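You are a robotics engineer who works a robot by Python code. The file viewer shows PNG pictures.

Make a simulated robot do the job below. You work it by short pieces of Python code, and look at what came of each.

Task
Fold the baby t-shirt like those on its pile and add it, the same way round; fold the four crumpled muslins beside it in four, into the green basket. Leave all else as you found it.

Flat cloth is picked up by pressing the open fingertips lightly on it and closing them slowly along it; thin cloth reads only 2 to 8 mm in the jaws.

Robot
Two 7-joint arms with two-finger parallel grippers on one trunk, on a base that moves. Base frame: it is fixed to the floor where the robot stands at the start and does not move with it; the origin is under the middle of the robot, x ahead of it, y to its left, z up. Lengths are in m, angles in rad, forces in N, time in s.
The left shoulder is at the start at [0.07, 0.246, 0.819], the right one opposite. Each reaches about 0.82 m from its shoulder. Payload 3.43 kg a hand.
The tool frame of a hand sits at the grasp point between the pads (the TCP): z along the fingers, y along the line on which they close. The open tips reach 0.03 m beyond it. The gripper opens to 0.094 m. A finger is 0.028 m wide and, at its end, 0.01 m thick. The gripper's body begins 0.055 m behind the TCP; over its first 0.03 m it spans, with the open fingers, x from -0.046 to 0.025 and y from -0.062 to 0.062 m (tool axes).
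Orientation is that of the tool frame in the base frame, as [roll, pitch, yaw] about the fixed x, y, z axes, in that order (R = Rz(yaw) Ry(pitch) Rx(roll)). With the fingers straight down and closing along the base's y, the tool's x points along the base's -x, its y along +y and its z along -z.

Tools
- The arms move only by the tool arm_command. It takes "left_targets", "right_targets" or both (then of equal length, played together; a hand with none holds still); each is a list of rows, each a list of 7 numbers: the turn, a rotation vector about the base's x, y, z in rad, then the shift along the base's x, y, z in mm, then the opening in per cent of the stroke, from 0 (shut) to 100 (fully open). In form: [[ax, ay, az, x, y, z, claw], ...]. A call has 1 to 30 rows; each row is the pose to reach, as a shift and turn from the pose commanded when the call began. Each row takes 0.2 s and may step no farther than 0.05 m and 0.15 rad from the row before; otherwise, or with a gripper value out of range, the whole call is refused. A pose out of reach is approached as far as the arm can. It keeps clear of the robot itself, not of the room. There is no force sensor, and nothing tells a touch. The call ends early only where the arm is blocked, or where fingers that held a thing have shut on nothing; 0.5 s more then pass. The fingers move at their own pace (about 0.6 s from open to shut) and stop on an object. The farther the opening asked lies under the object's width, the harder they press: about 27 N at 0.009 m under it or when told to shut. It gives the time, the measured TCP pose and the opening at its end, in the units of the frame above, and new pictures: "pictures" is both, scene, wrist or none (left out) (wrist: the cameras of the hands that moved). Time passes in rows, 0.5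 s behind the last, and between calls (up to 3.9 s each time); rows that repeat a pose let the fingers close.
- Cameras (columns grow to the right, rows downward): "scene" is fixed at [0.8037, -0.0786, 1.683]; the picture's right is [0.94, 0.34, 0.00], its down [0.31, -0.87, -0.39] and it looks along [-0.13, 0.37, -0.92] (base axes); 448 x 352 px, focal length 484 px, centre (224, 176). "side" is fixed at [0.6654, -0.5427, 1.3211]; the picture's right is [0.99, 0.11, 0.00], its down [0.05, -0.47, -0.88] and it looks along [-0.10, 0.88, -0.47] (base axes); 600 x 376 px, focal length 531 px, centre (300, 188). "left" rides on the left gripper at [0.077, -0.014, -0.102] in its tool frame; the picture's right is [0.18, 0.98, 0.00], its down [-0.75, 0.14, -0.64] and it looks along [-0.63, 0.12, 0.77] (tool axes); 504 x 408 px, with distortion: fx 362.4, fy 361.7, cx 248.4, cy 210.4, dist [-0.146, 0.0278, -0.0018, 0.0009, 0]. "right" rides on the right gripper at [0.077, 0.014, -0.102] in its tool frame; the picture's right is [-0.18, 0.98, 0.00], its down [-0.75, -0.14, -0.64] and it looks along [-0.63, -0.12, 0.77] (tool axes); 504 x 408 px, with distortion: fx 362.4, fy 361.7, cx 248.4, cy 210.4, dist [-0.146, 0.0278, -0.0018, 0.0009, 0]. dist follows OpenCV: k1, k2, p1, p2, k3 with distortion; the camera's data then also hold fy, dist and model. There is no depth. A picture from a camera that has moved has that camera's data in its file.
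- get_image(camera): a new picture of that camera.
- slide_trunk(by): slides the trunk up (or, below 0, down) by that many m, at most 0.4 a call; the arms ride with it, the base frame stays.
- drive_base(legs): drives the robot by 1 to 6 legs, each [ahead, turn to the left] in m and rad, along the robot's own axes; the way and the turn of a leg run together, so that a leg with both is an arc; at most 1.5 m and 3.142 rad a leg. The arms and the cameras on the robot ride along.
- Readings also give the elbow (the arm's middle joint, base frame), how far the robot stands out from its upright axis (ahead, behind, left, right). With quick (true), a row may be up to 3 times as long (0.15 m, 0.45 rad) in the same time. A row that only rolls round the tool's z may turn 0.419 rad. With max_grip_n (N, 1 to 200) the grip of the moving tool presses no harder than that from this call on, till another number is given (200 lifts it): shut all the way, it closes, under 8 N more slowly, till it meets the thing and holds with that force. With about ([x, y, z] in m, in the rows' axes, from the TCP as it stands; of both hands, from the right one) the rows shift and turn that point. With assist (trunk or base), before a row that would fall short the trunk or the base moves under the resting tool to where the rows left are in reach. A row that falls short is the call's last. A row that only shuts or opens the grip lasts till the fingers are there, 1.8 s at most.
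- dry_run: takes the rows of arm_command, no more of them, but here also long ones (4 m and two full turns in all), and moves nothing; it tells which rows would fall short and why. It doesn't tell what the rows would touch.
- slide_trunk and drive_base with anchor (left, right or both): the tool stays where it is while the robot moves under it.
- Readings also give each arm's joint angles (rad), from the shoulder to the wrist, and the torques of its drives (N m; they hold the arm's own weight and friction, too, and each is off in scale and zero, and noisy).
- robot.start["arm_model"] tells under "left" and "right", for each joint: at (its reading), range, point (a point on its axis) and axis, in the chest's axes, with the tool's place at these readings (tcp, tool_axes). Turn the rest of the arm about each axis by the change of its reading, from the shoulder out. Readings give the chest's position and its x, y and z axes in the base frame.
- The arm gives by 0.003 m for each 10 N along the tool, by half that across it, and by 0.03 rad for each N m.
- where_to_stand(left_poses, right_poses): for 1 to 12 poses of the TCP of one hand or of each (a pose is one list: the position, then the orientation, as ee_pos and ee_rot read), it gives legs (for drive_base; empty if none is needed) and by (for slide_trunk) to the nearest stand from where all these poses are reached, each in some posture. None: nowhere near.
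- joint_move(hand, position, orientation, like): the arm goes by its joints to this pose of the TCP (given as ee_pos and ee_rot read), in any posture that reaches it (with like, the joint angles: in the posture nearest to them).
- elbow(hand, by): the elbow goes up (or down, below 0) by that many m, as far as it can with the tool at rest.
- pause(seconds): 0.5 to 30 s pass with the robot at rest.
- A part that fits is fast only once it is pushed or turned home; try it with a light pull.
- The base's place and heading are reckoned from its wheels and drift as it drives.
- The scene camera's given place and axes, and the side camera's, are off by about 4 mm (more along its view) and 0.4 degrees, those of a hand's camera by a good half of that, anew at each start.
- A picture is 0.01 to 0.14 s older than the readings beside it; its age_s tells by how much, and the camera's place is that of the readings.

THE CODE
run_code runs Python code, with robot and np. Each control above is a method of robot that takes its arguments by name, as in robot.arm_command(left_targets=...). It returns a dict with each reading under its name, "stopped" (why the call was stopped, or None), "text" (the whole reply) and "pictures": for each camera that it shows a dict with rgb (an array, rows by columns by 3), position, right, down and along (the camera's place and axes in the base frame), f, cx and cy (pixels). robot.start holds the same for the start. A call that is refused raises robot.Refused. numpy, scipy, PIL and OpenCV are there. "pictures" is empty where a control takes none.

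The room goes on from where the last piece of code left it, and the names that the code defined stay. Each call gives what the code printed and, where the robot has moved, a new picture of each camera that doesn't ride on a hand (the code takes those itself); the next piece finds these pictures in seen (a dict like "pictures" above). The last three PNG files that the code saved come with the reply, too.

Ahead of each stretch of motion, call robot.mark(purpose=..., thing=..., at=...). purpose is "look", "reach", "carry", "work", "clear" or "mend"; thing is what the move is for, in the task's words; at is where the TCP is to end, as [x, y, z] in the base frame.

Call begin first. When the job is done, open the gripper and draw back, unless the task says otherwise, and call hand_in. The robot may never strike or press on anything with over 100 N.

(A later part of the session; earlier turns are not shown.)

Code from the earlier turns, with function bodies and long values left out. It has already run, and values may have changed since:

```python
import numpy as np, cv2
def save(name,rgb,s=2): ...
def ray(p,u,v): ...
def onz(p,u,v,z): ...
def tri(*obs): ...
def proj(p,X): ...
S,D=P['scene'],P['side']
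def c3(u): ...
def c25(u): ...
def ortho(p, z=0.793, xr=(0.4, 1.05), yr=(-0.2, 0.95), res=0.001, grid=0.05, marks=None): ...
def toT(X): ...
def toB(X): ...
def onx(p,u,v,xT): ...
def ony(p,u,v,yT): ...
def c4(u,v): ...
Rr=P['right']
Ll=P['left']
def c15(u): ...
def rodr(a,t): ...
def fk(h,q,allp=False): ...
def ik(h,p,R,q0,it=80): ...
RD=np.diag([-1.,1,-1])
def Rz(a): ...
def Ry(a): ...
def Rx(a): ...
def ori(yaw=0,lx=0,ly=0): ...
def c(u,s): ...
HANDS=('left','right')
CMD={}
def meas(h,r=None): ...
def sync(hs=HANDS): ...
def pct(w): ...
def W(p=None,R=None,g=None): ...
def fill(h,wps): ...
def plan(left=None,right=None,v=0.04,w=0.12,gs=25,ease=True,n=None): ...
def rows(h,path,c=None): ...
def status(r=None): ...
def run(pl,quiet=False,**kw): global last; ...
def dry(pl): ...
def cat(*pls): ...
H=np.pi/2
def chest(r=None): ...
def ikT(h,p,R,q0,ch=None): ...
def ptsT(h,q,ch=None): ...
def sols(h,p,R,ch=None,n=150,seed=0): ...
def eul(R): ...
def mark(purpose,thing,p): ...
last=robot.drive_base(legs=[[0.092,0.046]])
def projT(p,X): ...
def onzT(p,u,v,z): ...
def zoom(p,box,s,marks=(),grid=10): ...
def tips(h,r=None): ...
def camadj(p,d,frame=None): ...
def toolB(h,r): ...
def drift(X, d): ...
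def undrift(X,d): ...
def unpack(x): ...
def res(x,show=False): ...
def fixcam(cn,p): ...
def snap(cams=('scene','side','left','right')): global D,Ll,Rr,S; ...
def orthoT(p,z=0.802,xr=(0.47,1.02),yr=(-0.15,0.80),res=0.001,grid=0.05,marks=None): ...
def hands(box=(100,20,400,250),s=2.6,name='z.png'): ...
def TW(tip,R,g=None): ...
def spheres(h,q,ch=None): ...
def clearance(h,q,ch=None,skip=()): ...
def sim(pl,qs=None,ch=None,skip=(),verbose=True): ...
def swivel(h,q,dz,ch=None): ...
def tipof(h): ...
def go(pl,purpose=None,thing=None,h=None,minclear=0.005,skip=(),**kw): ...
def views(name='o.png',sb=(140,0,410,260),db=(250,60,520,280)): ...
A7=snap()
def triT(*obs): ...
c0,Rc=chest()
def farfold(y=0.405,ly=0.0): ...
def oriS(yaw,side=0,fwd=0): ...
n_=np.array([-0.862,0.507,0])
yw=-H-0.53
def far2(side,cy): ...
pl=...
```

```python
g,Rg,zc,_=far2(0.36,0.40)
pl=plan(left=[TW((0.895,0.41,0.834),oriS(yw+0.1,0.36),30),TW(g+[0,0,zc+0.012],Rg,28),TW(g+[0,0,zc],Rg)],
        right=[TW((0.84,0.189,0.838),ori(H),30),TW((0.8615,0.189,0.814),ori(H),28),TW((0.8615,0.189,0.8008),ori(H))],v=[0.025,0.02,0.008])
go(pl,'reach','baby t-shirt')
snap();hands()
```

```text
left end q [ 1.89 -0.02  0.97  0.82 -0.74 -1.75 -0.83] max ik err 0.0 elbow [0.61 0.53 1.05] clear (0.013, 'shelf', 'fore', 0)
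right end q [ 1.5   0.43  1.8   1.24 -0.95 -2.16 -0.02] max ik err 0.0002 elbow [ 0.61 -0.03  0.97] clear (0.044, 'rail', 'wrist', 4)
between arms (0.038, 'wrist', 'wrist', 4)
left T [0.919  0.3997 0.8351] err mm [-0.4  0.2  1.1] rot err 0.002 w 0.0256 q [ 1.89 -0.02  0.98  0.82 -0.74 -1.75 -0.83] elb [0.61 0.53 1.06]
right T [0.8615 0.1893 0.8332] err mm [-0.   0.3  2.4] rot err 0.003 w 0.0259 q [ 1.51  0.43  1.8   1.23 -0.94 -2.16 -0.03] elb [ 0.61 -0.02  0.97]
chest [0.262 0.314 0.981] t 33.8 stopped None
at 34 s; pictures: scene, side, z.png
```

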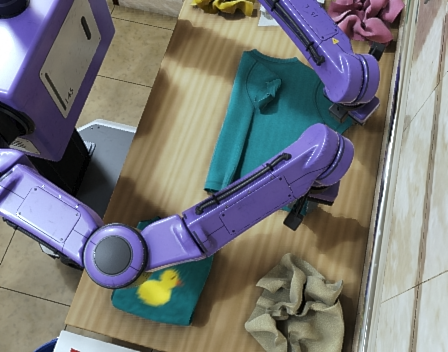

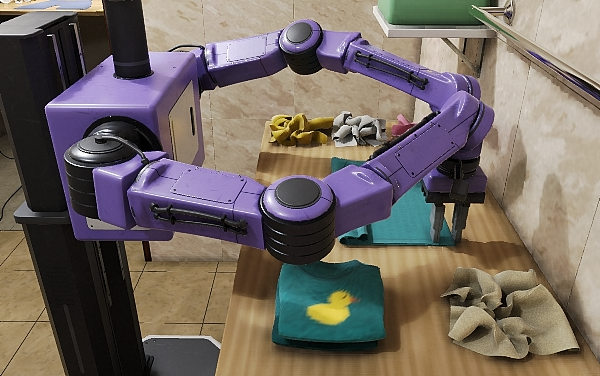

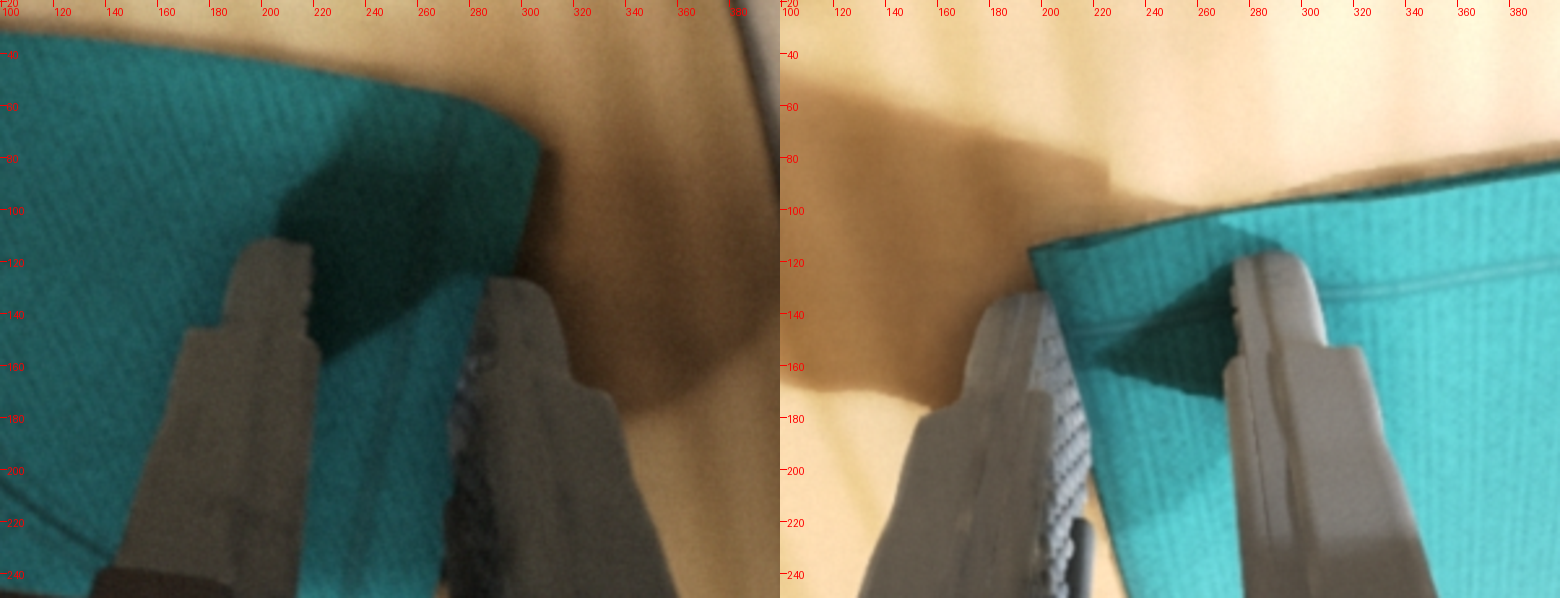

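```python
def pinch(shifts,n=5,dz=None):
    pl={}
    for h,s in shifts.items():
        p,R,g0=CMD[h];s=np.array(s,float);x=[]
        for i in range(1,n+2):
            x.append((p+s*min(i/n,1)+np.array([0,0,(dz or {}).get(h,0)])*min(i/2,1),R,g0*(1-max(i-1,0)/n)))
        pl[h]=x
    return pl
mark('work','baby t-shirt',CMD['left'][0]+0.009*n_)
run(pinch({'left':0.009*n_,'right':(-0.009,0,0)},dz={'left':-0.0005,'right':0.0005}))
snap();hands();save('o.png',orthoT(S,0.806,(0.58,1.0),(0.12,0.58),0.0006),1)
```

```text
left T [0.9115 0.4041 0.8349] err mm [-0.1  0.1  1.4] rot err 0.005 w 0.0032 q [ 1.91  0.02  0.97  0.9  -0.74 -1.74 -0.81] elb [0.61 0.54 1.06]
right T [0.8522 0.1903 0.8334] err mm [-0.3  1.3  2.1] rot err 0.003 w 0.0029 q [ 1.51  0.45  1.78  1.29 -0.92 -2.15  0.  ] elb [ 0.61 -0.03  0.97]
chest [0.262 0.314 0.981] t 35.7 stopped None
at 36 s; pictures: scene, side, z.png, o.png
```

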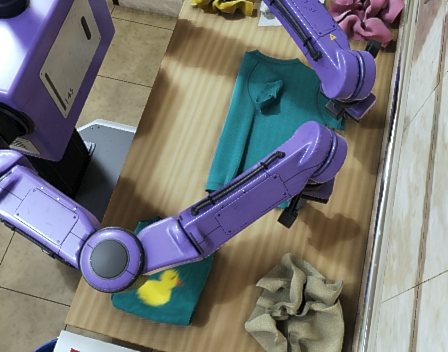

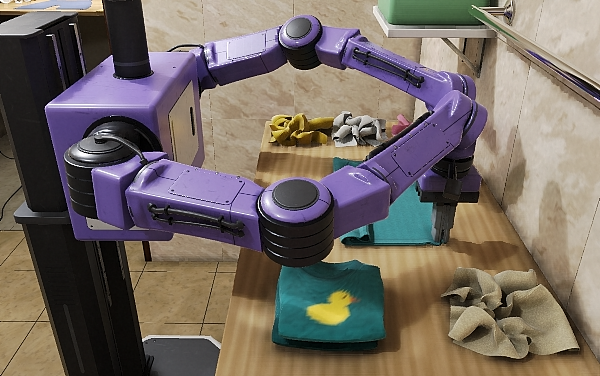

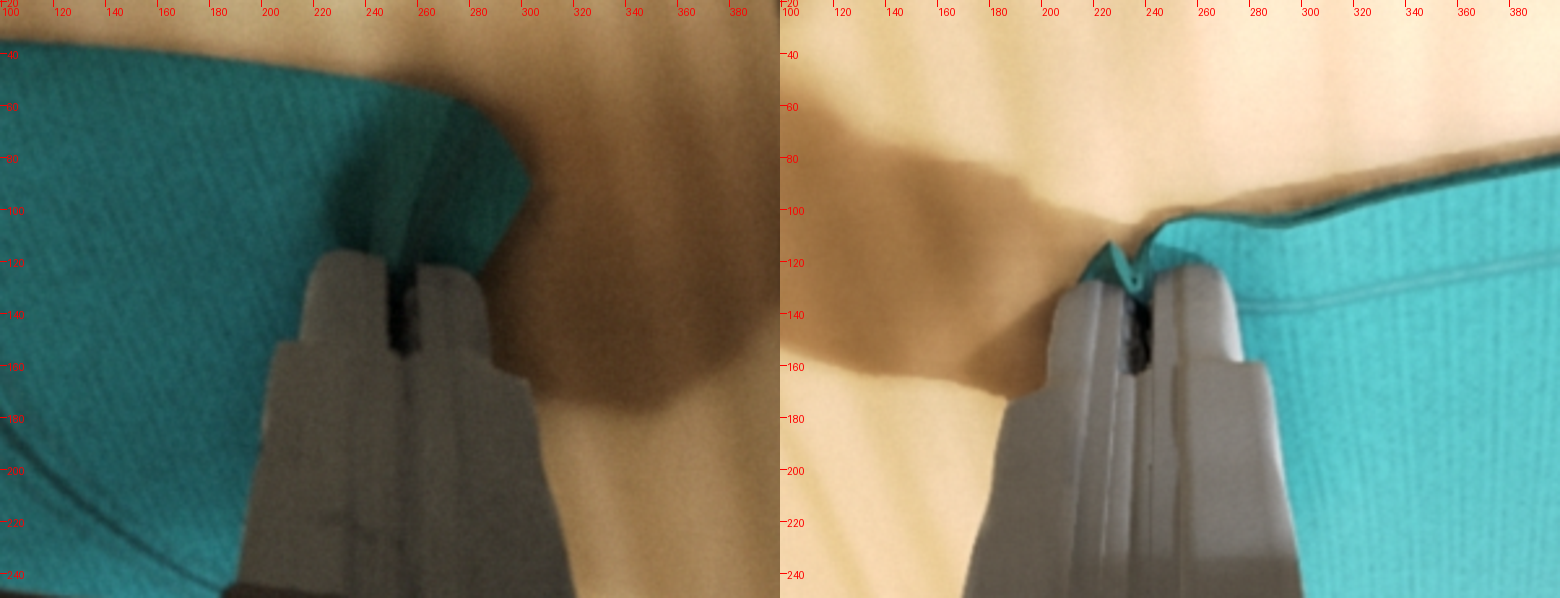

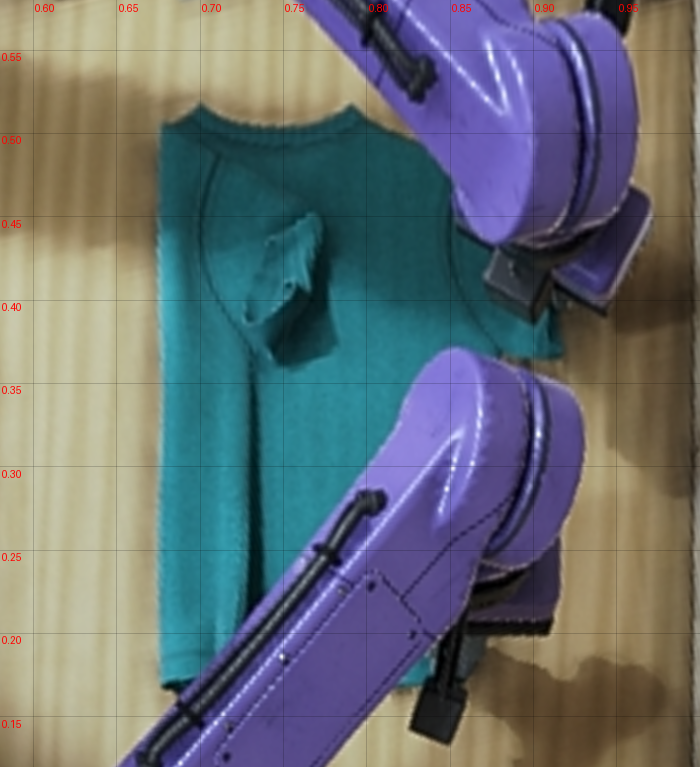

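```python
y_=0.413
pl=plan(left=[TW((0.893,y_,0.840),oriS(yw+0.2,0.38,0.12)),TW((0.83,y_,0.882),oriS(-H,0.22,0.35)),TW((0.768,y_,0.864),oriS(-H+0.3,0.05,0.52)),TW((0.731,y_,0.832),oriS(-H+0.48,0,0.62))],
       right=[TW((0.845,0.19,0.819),ori(H,0.12)),TW((0.822,0.19,0.835),ori(H,0.35)),TW((0.796,0.19,0.83),ori(H,0.58)),TW((0.782,0.19,0.821),ori(H,0.72))],v=0.02,w=0.11)
go(pl,'work','baby t-shirt')
snap();hands((0,0,504,300),1.55);save('o.png',np.hstack([orthoT(S,0.808,(0.58,0.92),(0.12,0.58),0.0006),orthoT(D,0.808,(0.58,0.92),(0.12,0.58),0.0006)]),1)
```

```text
left end q [ 2.62  0.15  0.78  2.14 -1.08 -1.18  0.85] max ik err 0.0 elbow [0.49 0.58 1.22] clear (0.012, 'shelf', 'fore', 0)
right end q [ 1.38  0.85  1.77  2.24 -1.74 -1.86  0.36] max ik err 0.0 elbow [ 0.54 -0.13  0.95] clear (0.042, 'table', 'body', 13)
between arms (0.041, 'wrist', 'wrist', 1)
left T [0.7158 0.4058 0.8566] err mm [0.3 0.9 0.2] rot err 0.006 w 0.0032 q [ 2.64  0.14  0.77  2.14 -1.06 -1.17  0.83] elb [0.49 0.58 1.22]
right T [0.7623 0.1909 0.8445] err mm [0.1 0.9 0.9] rot err 0.004 w 0.0026 q [ 1.39  0.85  1.77  2.24 -1.73 -1.87  0.37] elb [ 0.54 -0.13  0.95]
chest [0.262 0.315 0.98 ] t 39.2 stopped None
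at 39 s; pictures: scene, side, z.png, o.png
```

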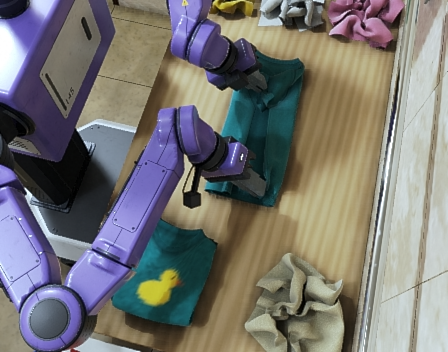

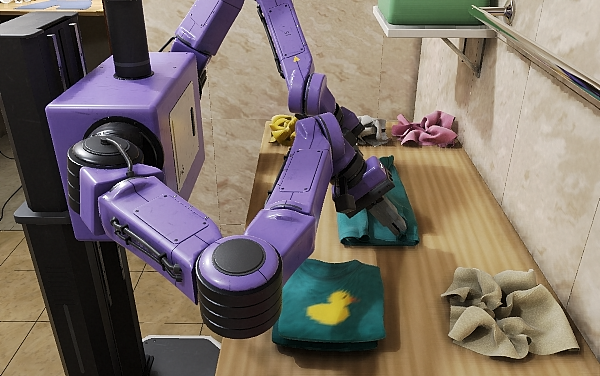

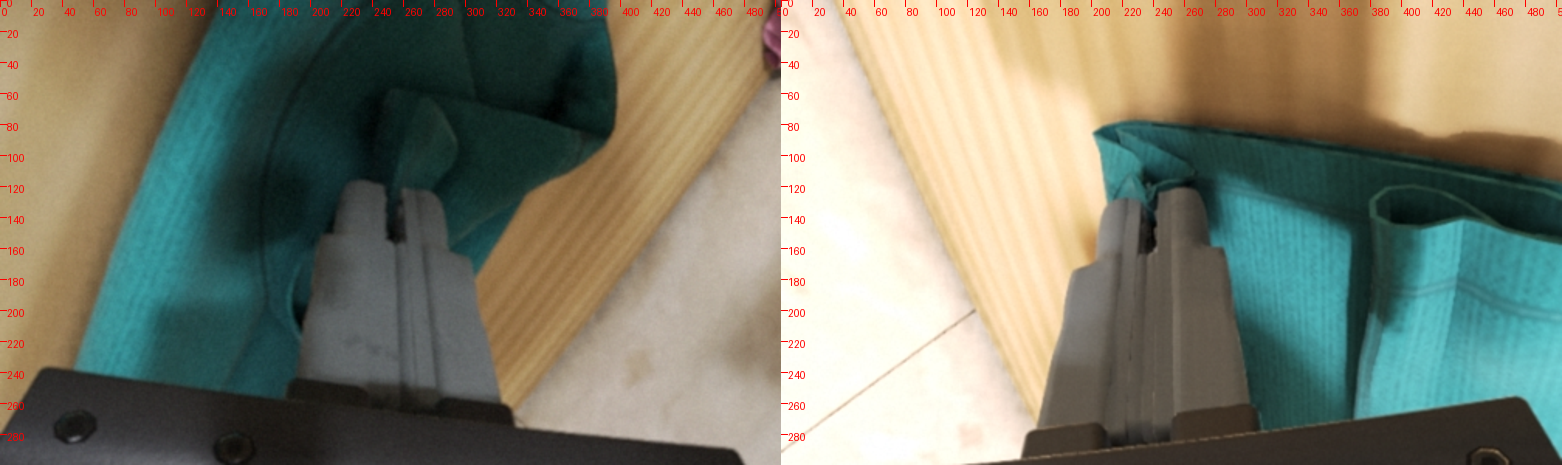

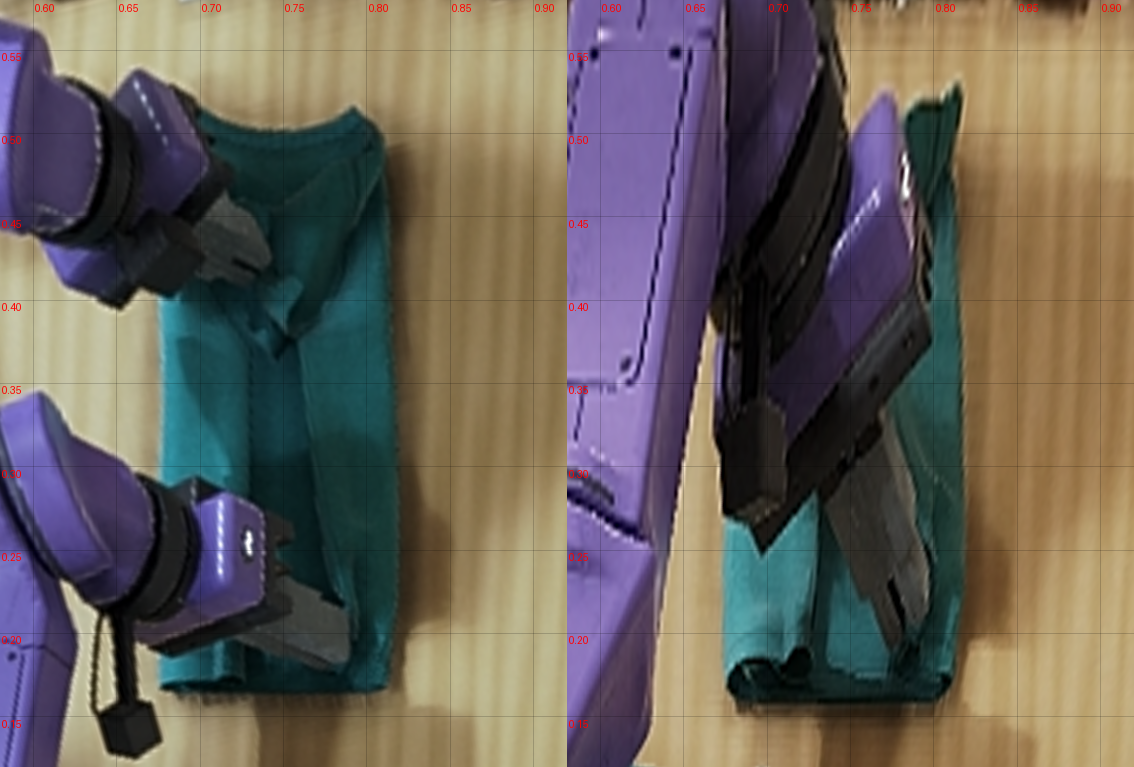

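```python
pl=plan(left=[TW((0.733,0.413,0.830),oriS(-H+0.48,0,0.60),20),TW((0.715,0.404,0.825),oriS(-H+0.45,0,0.40),22),TW((0.695,0.392,0.826),oriS(-H+0.4,0,0.25),24),TW((0.70,0.38,0.875),oriS(-H,0,0.1),30),TW((0.77,0.30,0.90),ori(-2*H+0.5,0.1,-0.1),36)],
       right=[TW((0.784,0.19,0.821),ori(H,0.68),18),TW((0.768,0.19,0.818),ori(H,0.45),19),TW((0.752,0.19,0.819),ori(H,0.3),20),TW((0.725,0.18,0.865),ori(H-0.4,0.3),28),TW((0.68,0.16,0.885),ori(0,0.35),36)],v=[0.015,0.015,0.015,0.03,0.04],w=0.125,gs=12)
go(pl,'clear','baby t-shirt')
snap();hands((0,0,504,300),1.55);save('o.png',np.hstack([orthoT(S,0.808,(0.58,0.92),(0.12,0.58),0.0006),orthoT(D,0.808,(0.58,0.92),(0.12,0.58),0.0006)]),1)
```

```text
left end q [ 2.09  0.28  1.33  1.49 -0.61 -1.68 -0.99] max ik err 0.0 elbow [0.58 0.61 1.12] clear (0.058, 'shelf', 'fore', 19)
right end q [ 1.92  0.99  1.61  2.32 -0.91 -1.95  1.96] max ik err 0.0002 elbow [ 0.51 -0.16  1.04] clear (0.044, 'table', 'body', 0)
between arms (0.052, 'wrist', 'wrist', 0)
left T [0.7671 0.303  0.9298] err mm [0.1 0.1 0.1] rot err 0.005 w 0.0333 q [ 2.09  0.28  1.32  1.49 -0.61 -1.68 -1.  ] elb [0.58 0.61 1.12]
right T [0.6698 0.1608 0.9135] err mm [0.1 0.8 0.3] rot err 0.005 w 0.0349 q [ 1.94  0.99  1.59  2.31 -0.91 -1.94  1.96] elb [ 0.5  -0.16  1.05]
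chest [0.262 0.314 0.98 ] t 44.0 stopped None
at 44 s; pictures: scene, side, z.png, o.png
```

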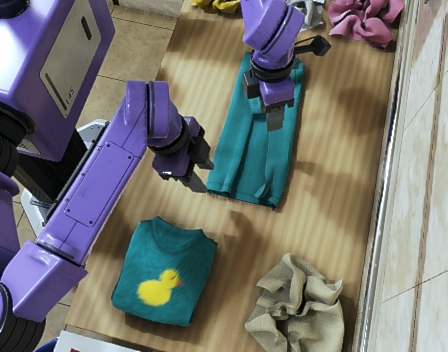

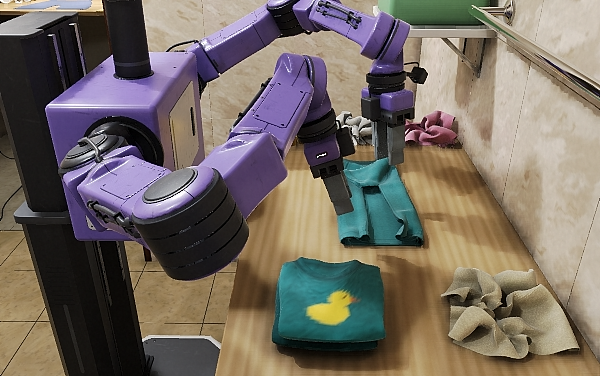

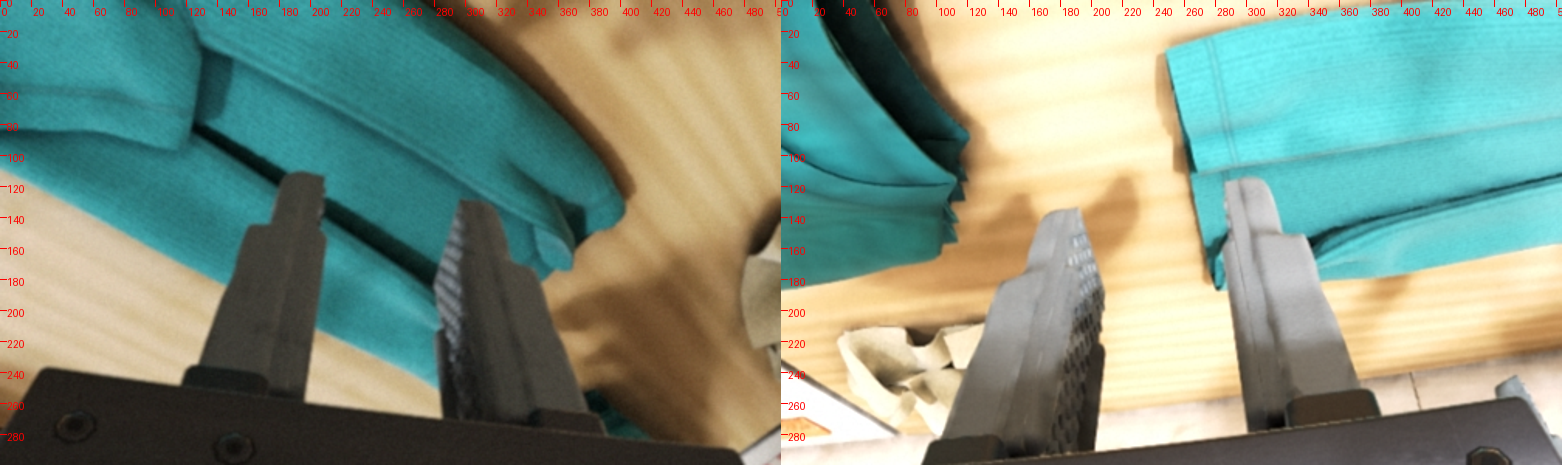

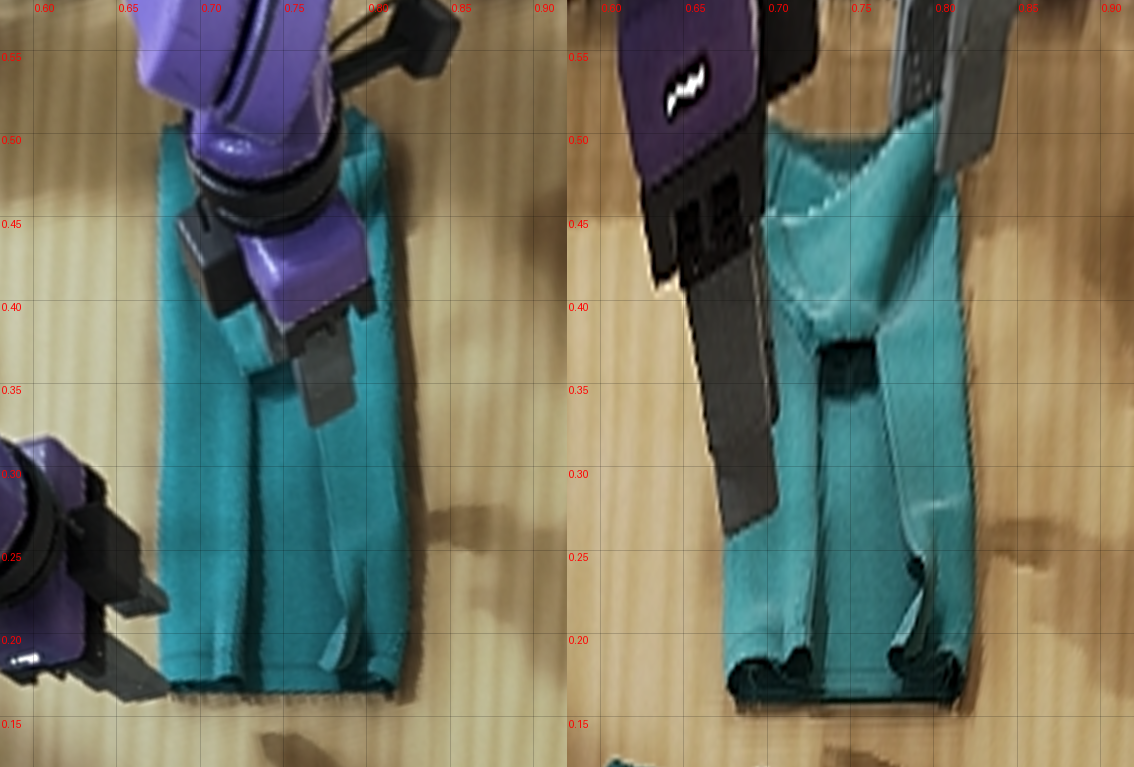

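```python
save('z.png',np.hstack([zoom(D,(330,140,430,255),7.5,grid=10),zoom(S,(200,45,320,215),5.075,grid=10)[:862]]),1)
save('z2.png',np.hstack([zoom(Ll,(0,0,504,408),1.6,grid=40),zoom(Rr,(0,0,504,408),1.6,grid=40)]),1)
```

```text
at 44 s; pictures: z.png, z2.png
```

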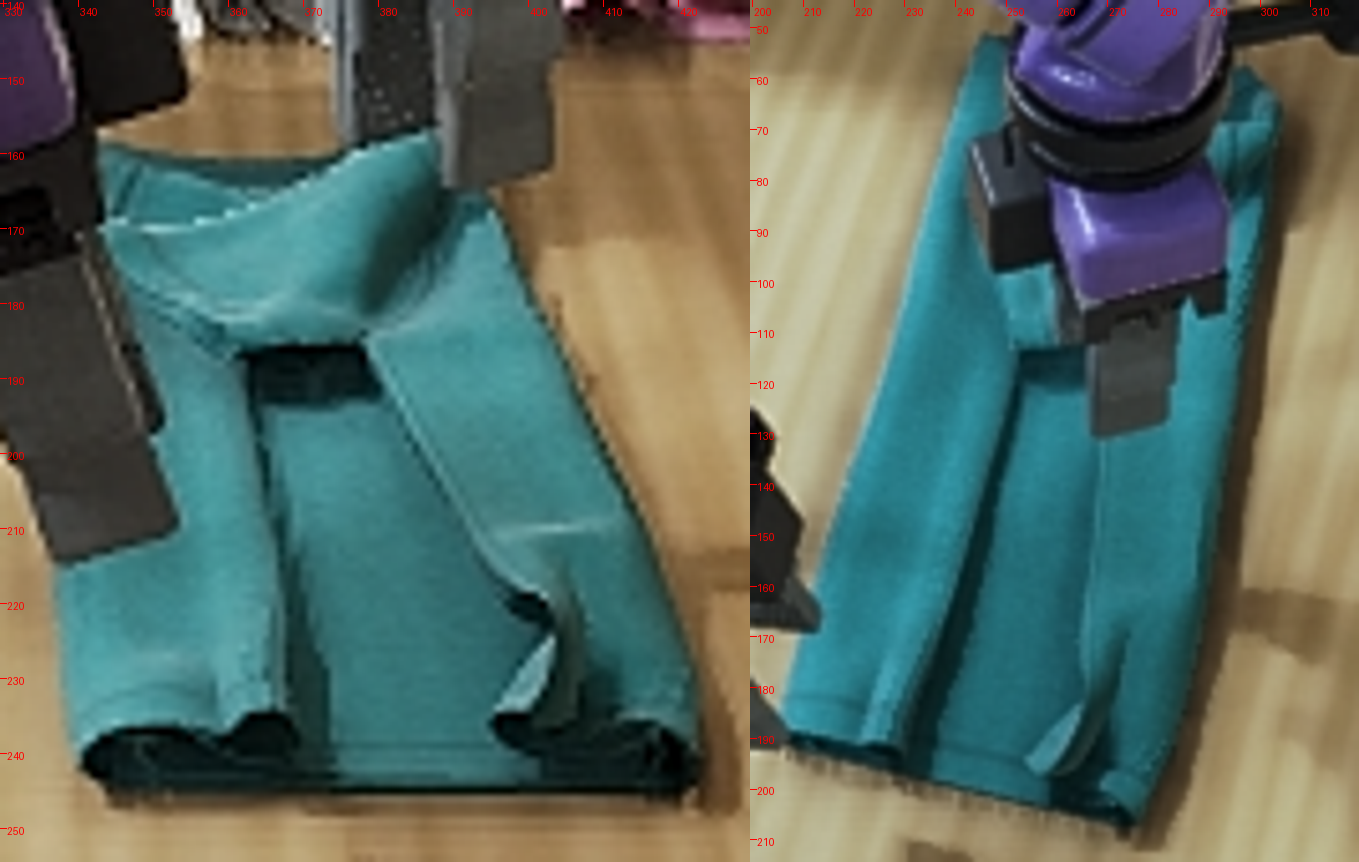

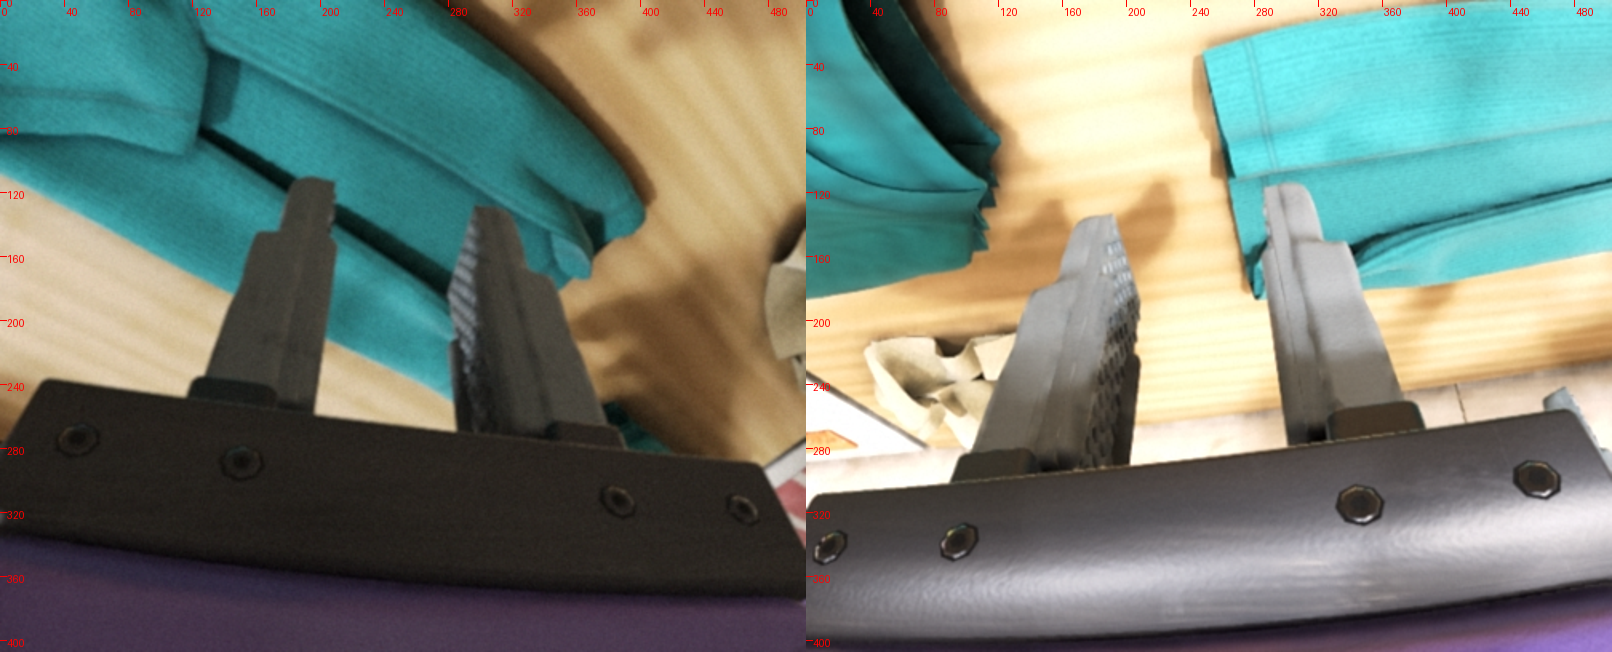

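```python
YL=-2*H
def zc_(side,base=0.802): return base+0.014*abs(np.sin(side))
app=plan(left=[TW((0.80,0.215,0.86),ori(YL,0.03),33),TW((0.802,0.186,0.822),ori(YL,0.03),32),TW((0.802,0.186,zc_(0.03)),ori(YL,0.03))],
         right=[TW((0.692,0.177,0.855),ori(0,0.32),33),TW((0.70,0.186,0.826),ori(0,0.32),32),TW((0.70,0.186,zc_(0.32)),ori(0,0.32))],v=[0.035,0.02,0.01])
w_,Q=sim(app);dry(app)
def bfold():
    ys=[0.215,0.27,0.345,0.42,0.469];zs=[0.845,0.895,0.915,0.885,0.836];f=[0.05,0.2,0.38,0.52,0.62];s=[0.03,0.1,0.2,0.25,0.25]
    return plan(left=[TW((0.80-0.004*i/4,y,z),ori(YL,s_,-f_)) for i,(y,z,f_,s_) in enumerate(zip(ys,zs,f,s))],
            right=[TW((0.70,y,z+0.003),ori(0,s_+0.29,-f_)) for y,z,f_,s_ in zip(ys,zs,f,s)],v=0.028,w=0.11)
keep=dict(CMD)
for h in HANDS: CMD[h]=app[h][-1]
pb=bfold();CMD.update(keep)
w_,Q=sim(cat(app,pb));dry(cat(app,pb))
```

```text
left end q [ 1.78 -0.26  1.34  0.81 -0.68 -1.81 -1.54] max ik err 0.0001 elbow [0.6  0.46 1.03] clear (0.058, 'shelf', 'fore', 0)
right end q [ 1.75  0.88  1.51  2.26 -1.18 -1.81  1.96] max ik err 0.0002 elbow [ 0.54 -0.14  1.01] clear (0.048, 'pile', 'body', 9)
between arms (0.035, 'fore', 'wrist', 7)
10 rows: every row is in reach
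left end q [ 1.61  1.11  1.6   1.89 -0.91 -1.2  -2.11] max ik err 0.0001 elbow [0.49 0.81 0.99] clear (-0.026, 'shelf', 'wrist', 20)
right end q [ 1.72 -0.37  1.5   1.29 -0.68 -2.83  2.78] max ik err 0.0476 elbow [0.59 0.2  1.02] clear (0.048, 'pile', 'body', 9)
between arms (0.018, 'fore', 'wrist', 21)
25 rows: right hand would fall short: row 22, 23, 24, 25 (row 22: the arm would meet the robot's body; short by 0.012 m and 0.017 rad; no clear posture reaches the last pose from here; it does with the tool turned by [0.436, 0.122, 0.244] rad about the base axes; with assist the robot looks for a place from which the rows are in reach)
at 44 s; pictures: scene, side
```

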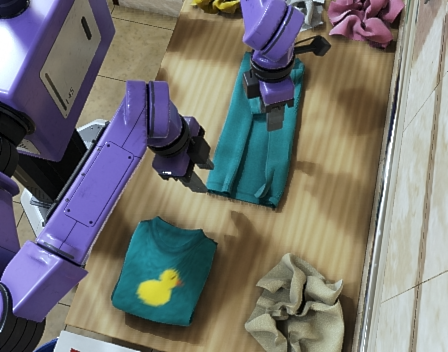

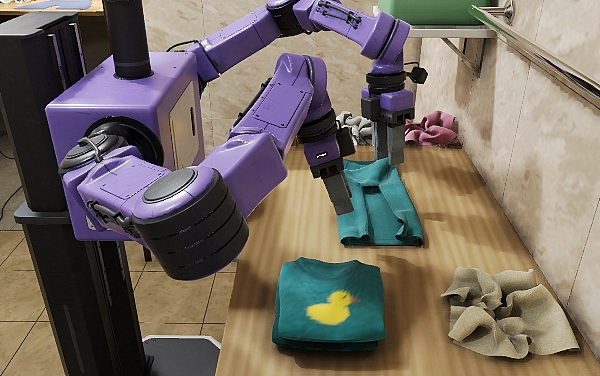

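```python
go(app,'reach','baby t-shirt')
mark('work','baby t-shirt',CMD['left'][0]+[0,0.011,0])
run(pinch({'left':(0,0.011,0),'right':(0,0.011,0)},dz={'left':0.0,'right':0.0}))
snap();hands();views()
```

```text
left end q [ 1.78 -0.26  1.34  0.81 -0.68 -1.81 -1.54] max ik err 0.0001 elbow [0.6  0.46 1.03] clear (0.058, 'shelf', 'fore', 0)
right end q [ 1.75  0.88  1.51  2.26 -1.18 -1.81  1.96] max ik err 0.0002 elbow [ 0.54 -0.14  1.01] clear (0.048, 'pile', 'body', 9)
between arms (0.035, 'fore', 'wrist', 7)
left T [0.8006 0.1867 0.835 ] err mm [-0.5  0.7  2.6] rot err 0.004 w 0.0304 q [ 1.79 -0.26  1.33  0.81 -0.68 -1.8  -1.54] elb [0.6  0.46 1.03]
right T [0.6901 0.1867 0.8371] err mm [-0.4  0.7  2.2] rot err 0.008 w 0.0282 q [ 1.73  0.89  1.53  2.26 -1.18 -1.82  1.97] elb [ 0.54 -0.14  1.01]
chest [0.262 0.315 0.981] t 47.2 stopped None
left T [0.8008 0.1976 0.8351] err mm [-0.3  0.6  2.7] rot err 0.004 w 0.0032 q [ 1.8  -0.21  1.33  0.88 -0.68 -1.79 -1.54] elb [0.6  0.47 1.04]
right T [0.6903 0.197  0.8373] err mm [-0.3 -0.   2.4] rot err 0.007 w 0.0064 q [ 1.74  0.84  1.52  2.24 -1.18 -1.82  1.99] elb [ 0.54 -0.13  1.02]
chest [0.262 0.314 0.982] t 53.7 stopped None
at 54 s; pictures: scene, side, z.png, o.png
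```

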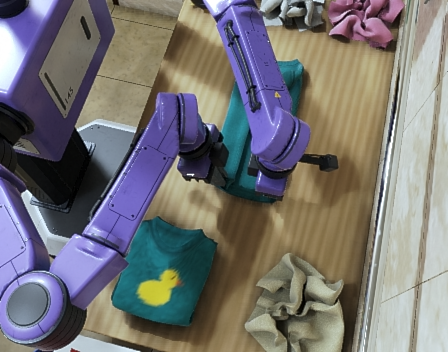

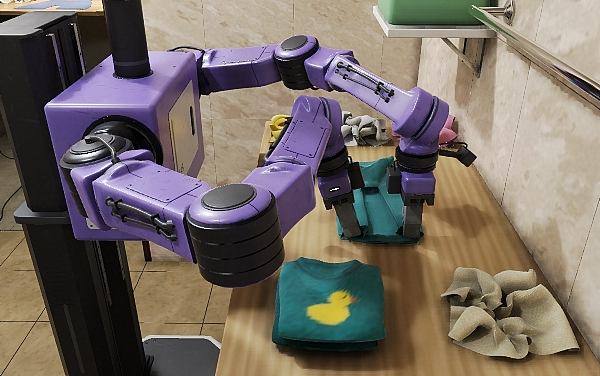

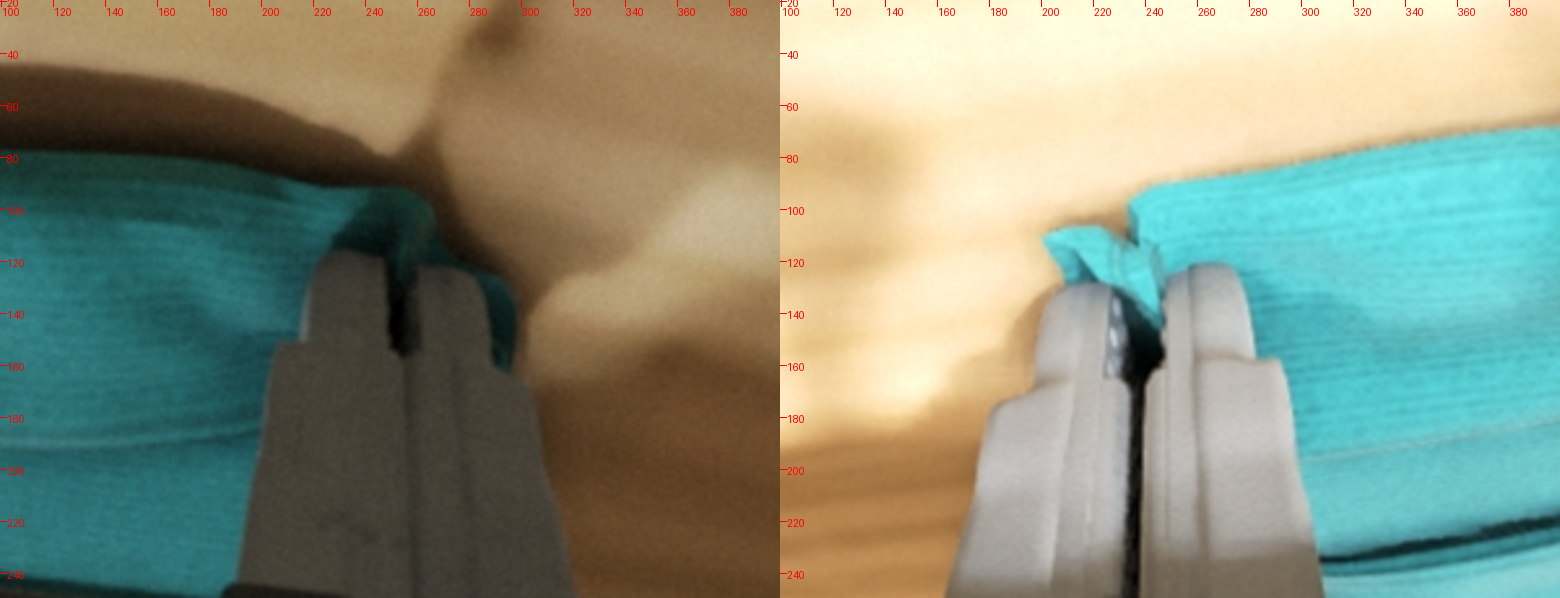

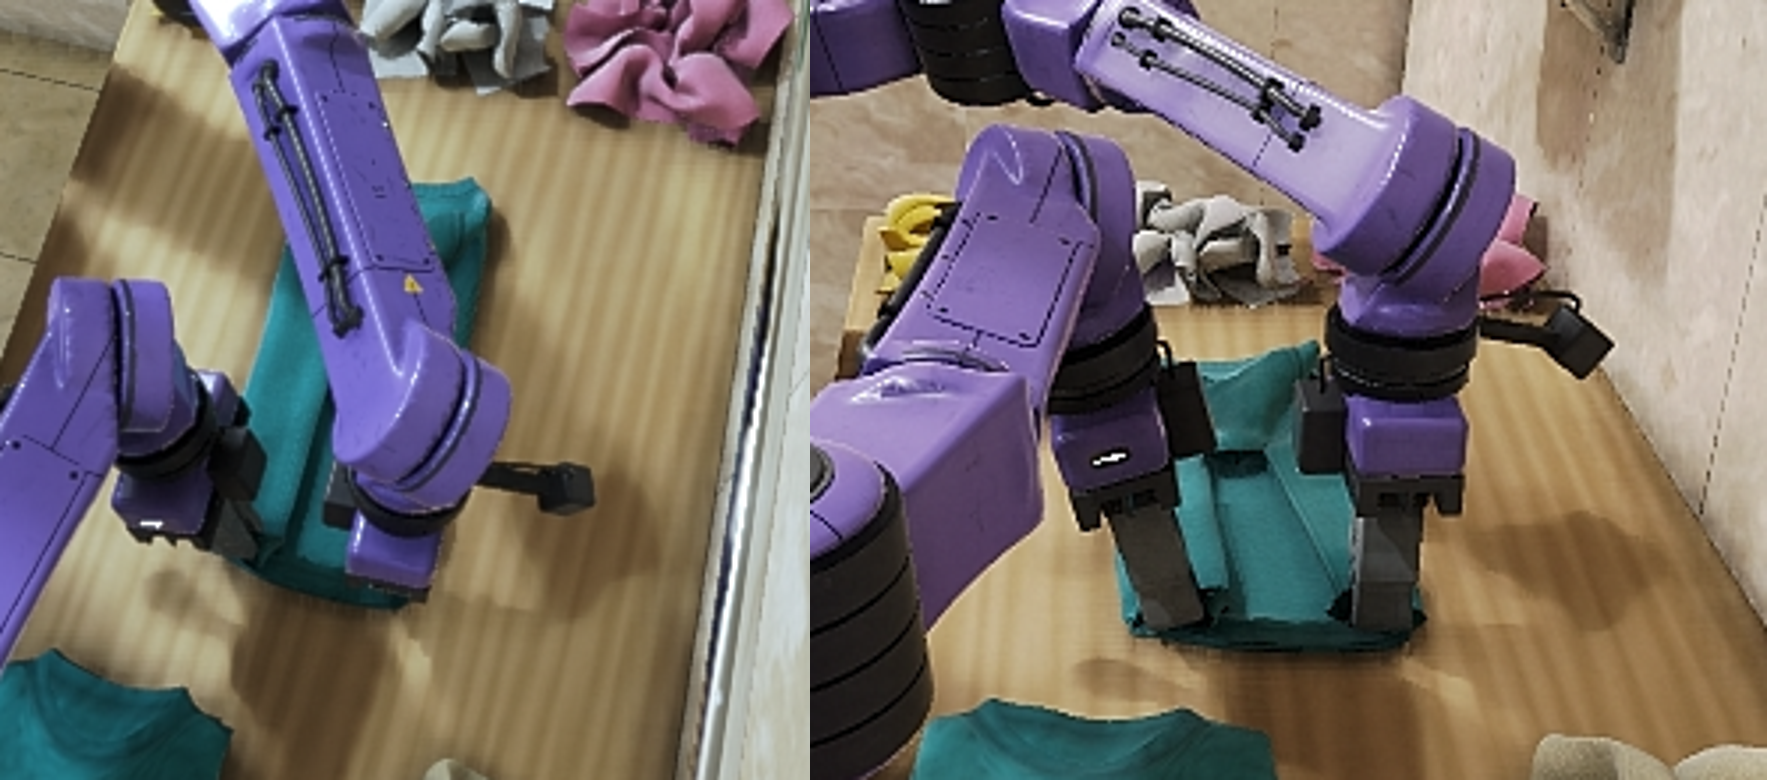

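```python
X_,e=tri((S,329,162),(D,467.8,156.7));p_,R_=meas('left');print('camera body in tool',(R_.T@(toT(X_)-p_)).round(3),e)
def spheres(h,q,ch=None):
    c0,Rc=ch or chest();p,R,ps,ax=fk(h,q,True);p=Rc@p+c0;R=Rc@R;ps=ps@Rc.T+c0
    out=[]
    for s in np.linspace(0.3,1,4): out.append(('upper',ps[1]+s*(ps[3]-ps[1]),0.06))
    out.append(('elbow',ps[3],0.072))
    for s in np.linspace(0,1,3): out.append(('fore',ps[3]+s*(ps[4]-ps[3]),0.052))
    for s in np.linspace(0,1,9): out.append(('fore',ps[4]+s*(ps[5]-ps[4]),0.048))
    out.append(('wrist',ps[5],0.058));out.append(('wrist',ps[6],0.045))
    sy=-0.016 if h=='left' else 0.016
    out.append(('cam',p+R@np.array([0.088,sy,-0.115]),0.021))
    out.append(('box',p+R@np.array([-0.035,0,-0.095]),0.024))
    for x in (-0.025,0.025):
        for y in (-0.062,0.062):
            for z in (-0.055,-0.11): out.append(('body',p+R@np.array([x,y,z]),0.002))
    return out
pl=plan(left=[TW((0.802,0.187,0.84),ori(YL,0.08,-0.08)),TW((0.802,0.165,0.885),ori(YL,0.14,-0.18)),TW((0.802,0.155,0.925),ori(YL,0.18,-0.26))],
        right=[TW((0.70,0.187,0.843),ori(0,0.36,-0.08)),TW((0.70,0.165,0.888),ori(0,0.42,-0.18)),TW((0.70,0.155,0.928),ori(0,0.46,-0.26))],v=0.02)
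go(pl,'work','baby t-shirt')
snap();hands((0,0,504,300),1.55);views()
```

```text
camera body in tool [ 0.087 -0.017 -0.111] [0.0012, 0.0012]
left end q [ 1.97 -0.12  1.48  1.   -0.73 -1.62 -1.53] max ik err 0.0002 elbow [0.59 0.5  1.09] clear (0.054, 'rail', 'cam', 7)
right end q [ 2.12  0.79  1.49  2.21 -0.8  -2.2   2.14] max ik err 0.0 elbow [ 0.53 -0.12  1.1 ] clear (0.066, 'pile', 'body', 0)
between arms (0.021, 'box', 'box', 1)
left T [0.797  0.1631 0.9542] err mm [0.3 0.5 0.7] rot err 0.003 w 0.0032 q [ 1.96 -0.11  1.51  1.01 -0.75 -1.64 -1.52] elb [0.6  0.5  1.09]
right T [0.6867 0.1625 0.9544] err mm [-0.1  0.   0.5] rot err 0.002 w 0.0038 q [ 2.13  0.79  1.48  2.21 -0.79 -2.2   2.14] elb [ 0.52 -0.12  1.1 ]
chest [0.263 0.314 0.981] t 55.9 stopped None
at 56 s; pictures: scene, side, z.png, o.png
```

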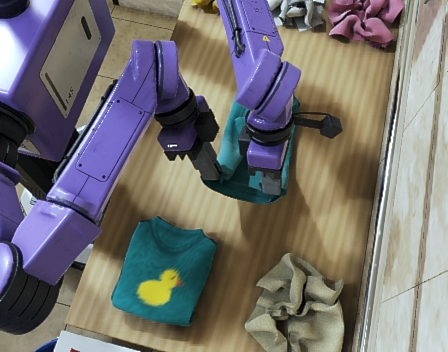

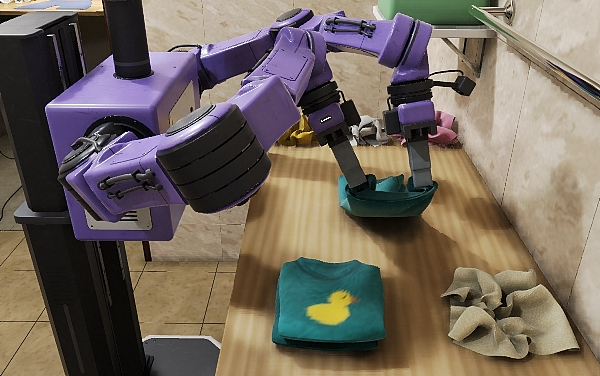

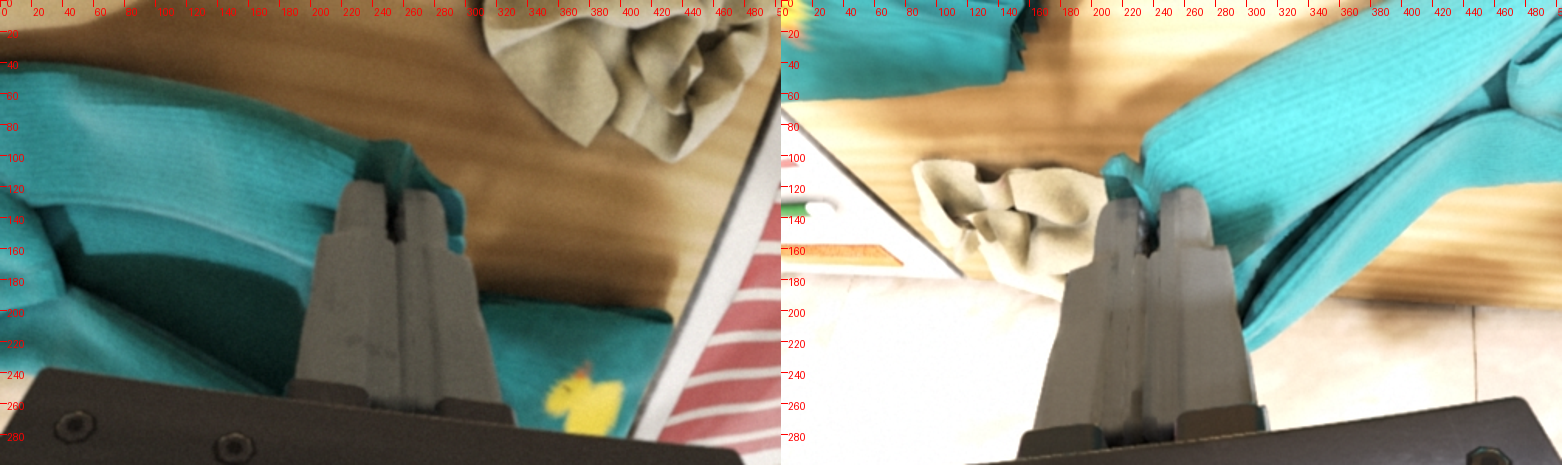

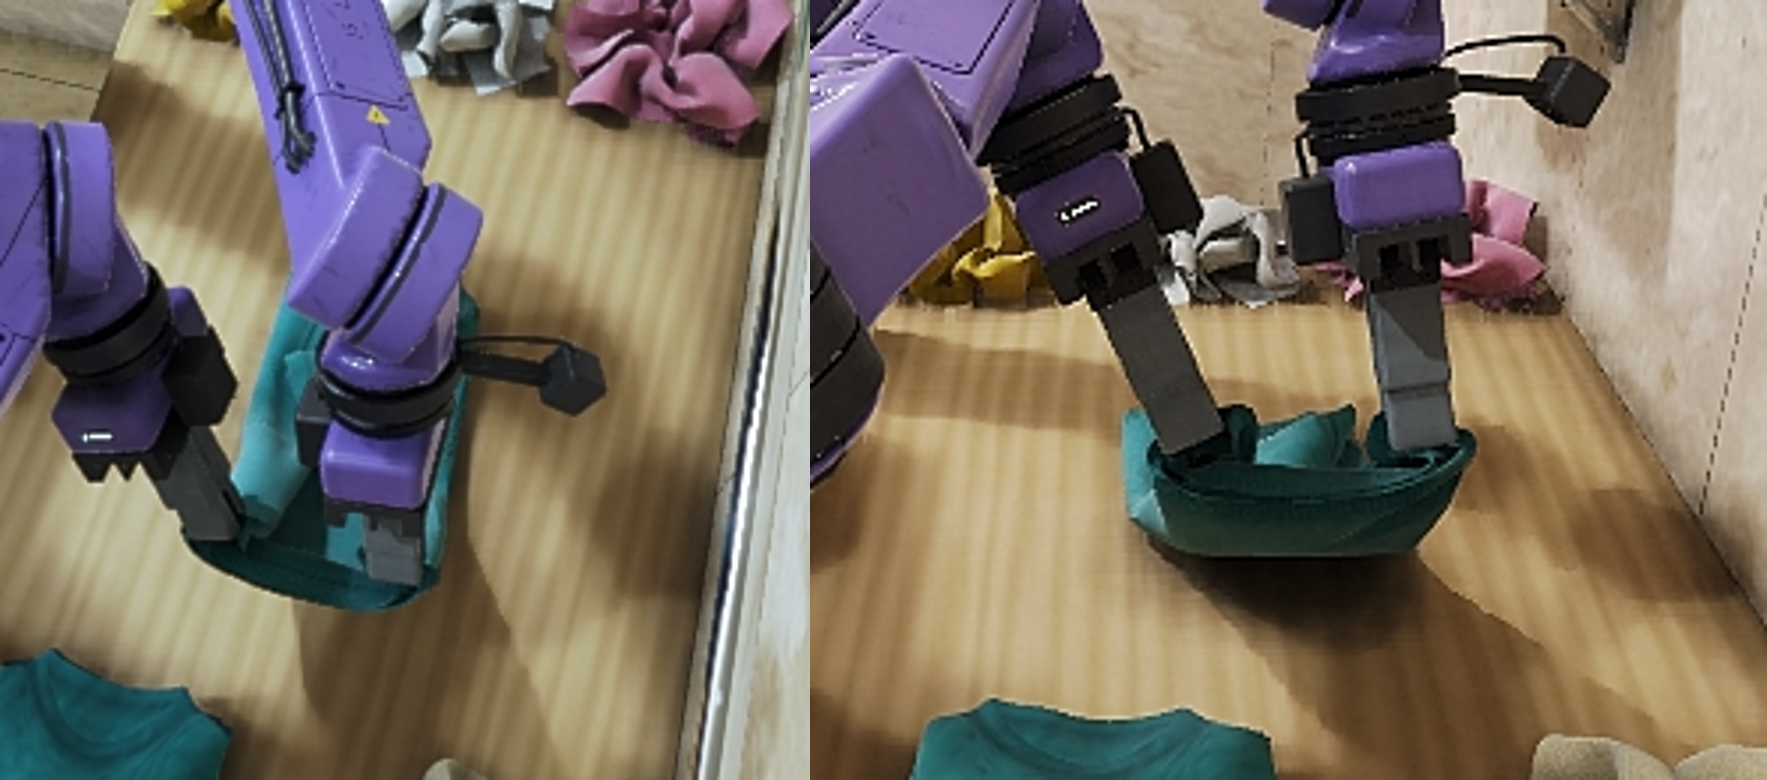

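```python
print('near shoulder',onzT(D,340.0,175.4,0.812),'before',onzT(A7['side'],333,158,0.812))
print('far neck/shoulder in scene',onzT(S,140+462/3,285/3,0.804),onzT(S,140+479/3,312/3,0.81))
save('o.png',np.hstack([orthoT(S,0.808,(0.58,0.92),(0.08,0.54),0.0006),orthoT(D,0.808,(0.58,0.92),(0.08,0.54),0.0006)]),1)
```

```text
near shoulder [0.68852275 0.41381657 0.812     ] before [0.67742151 0.50119222 0.812     ]
far neck/shoulder in scene [0.80278359 0.42338176 0.804     ] [0.81842034 0.4008821  0.81      ]
at 56 s; pictures: o.png
```

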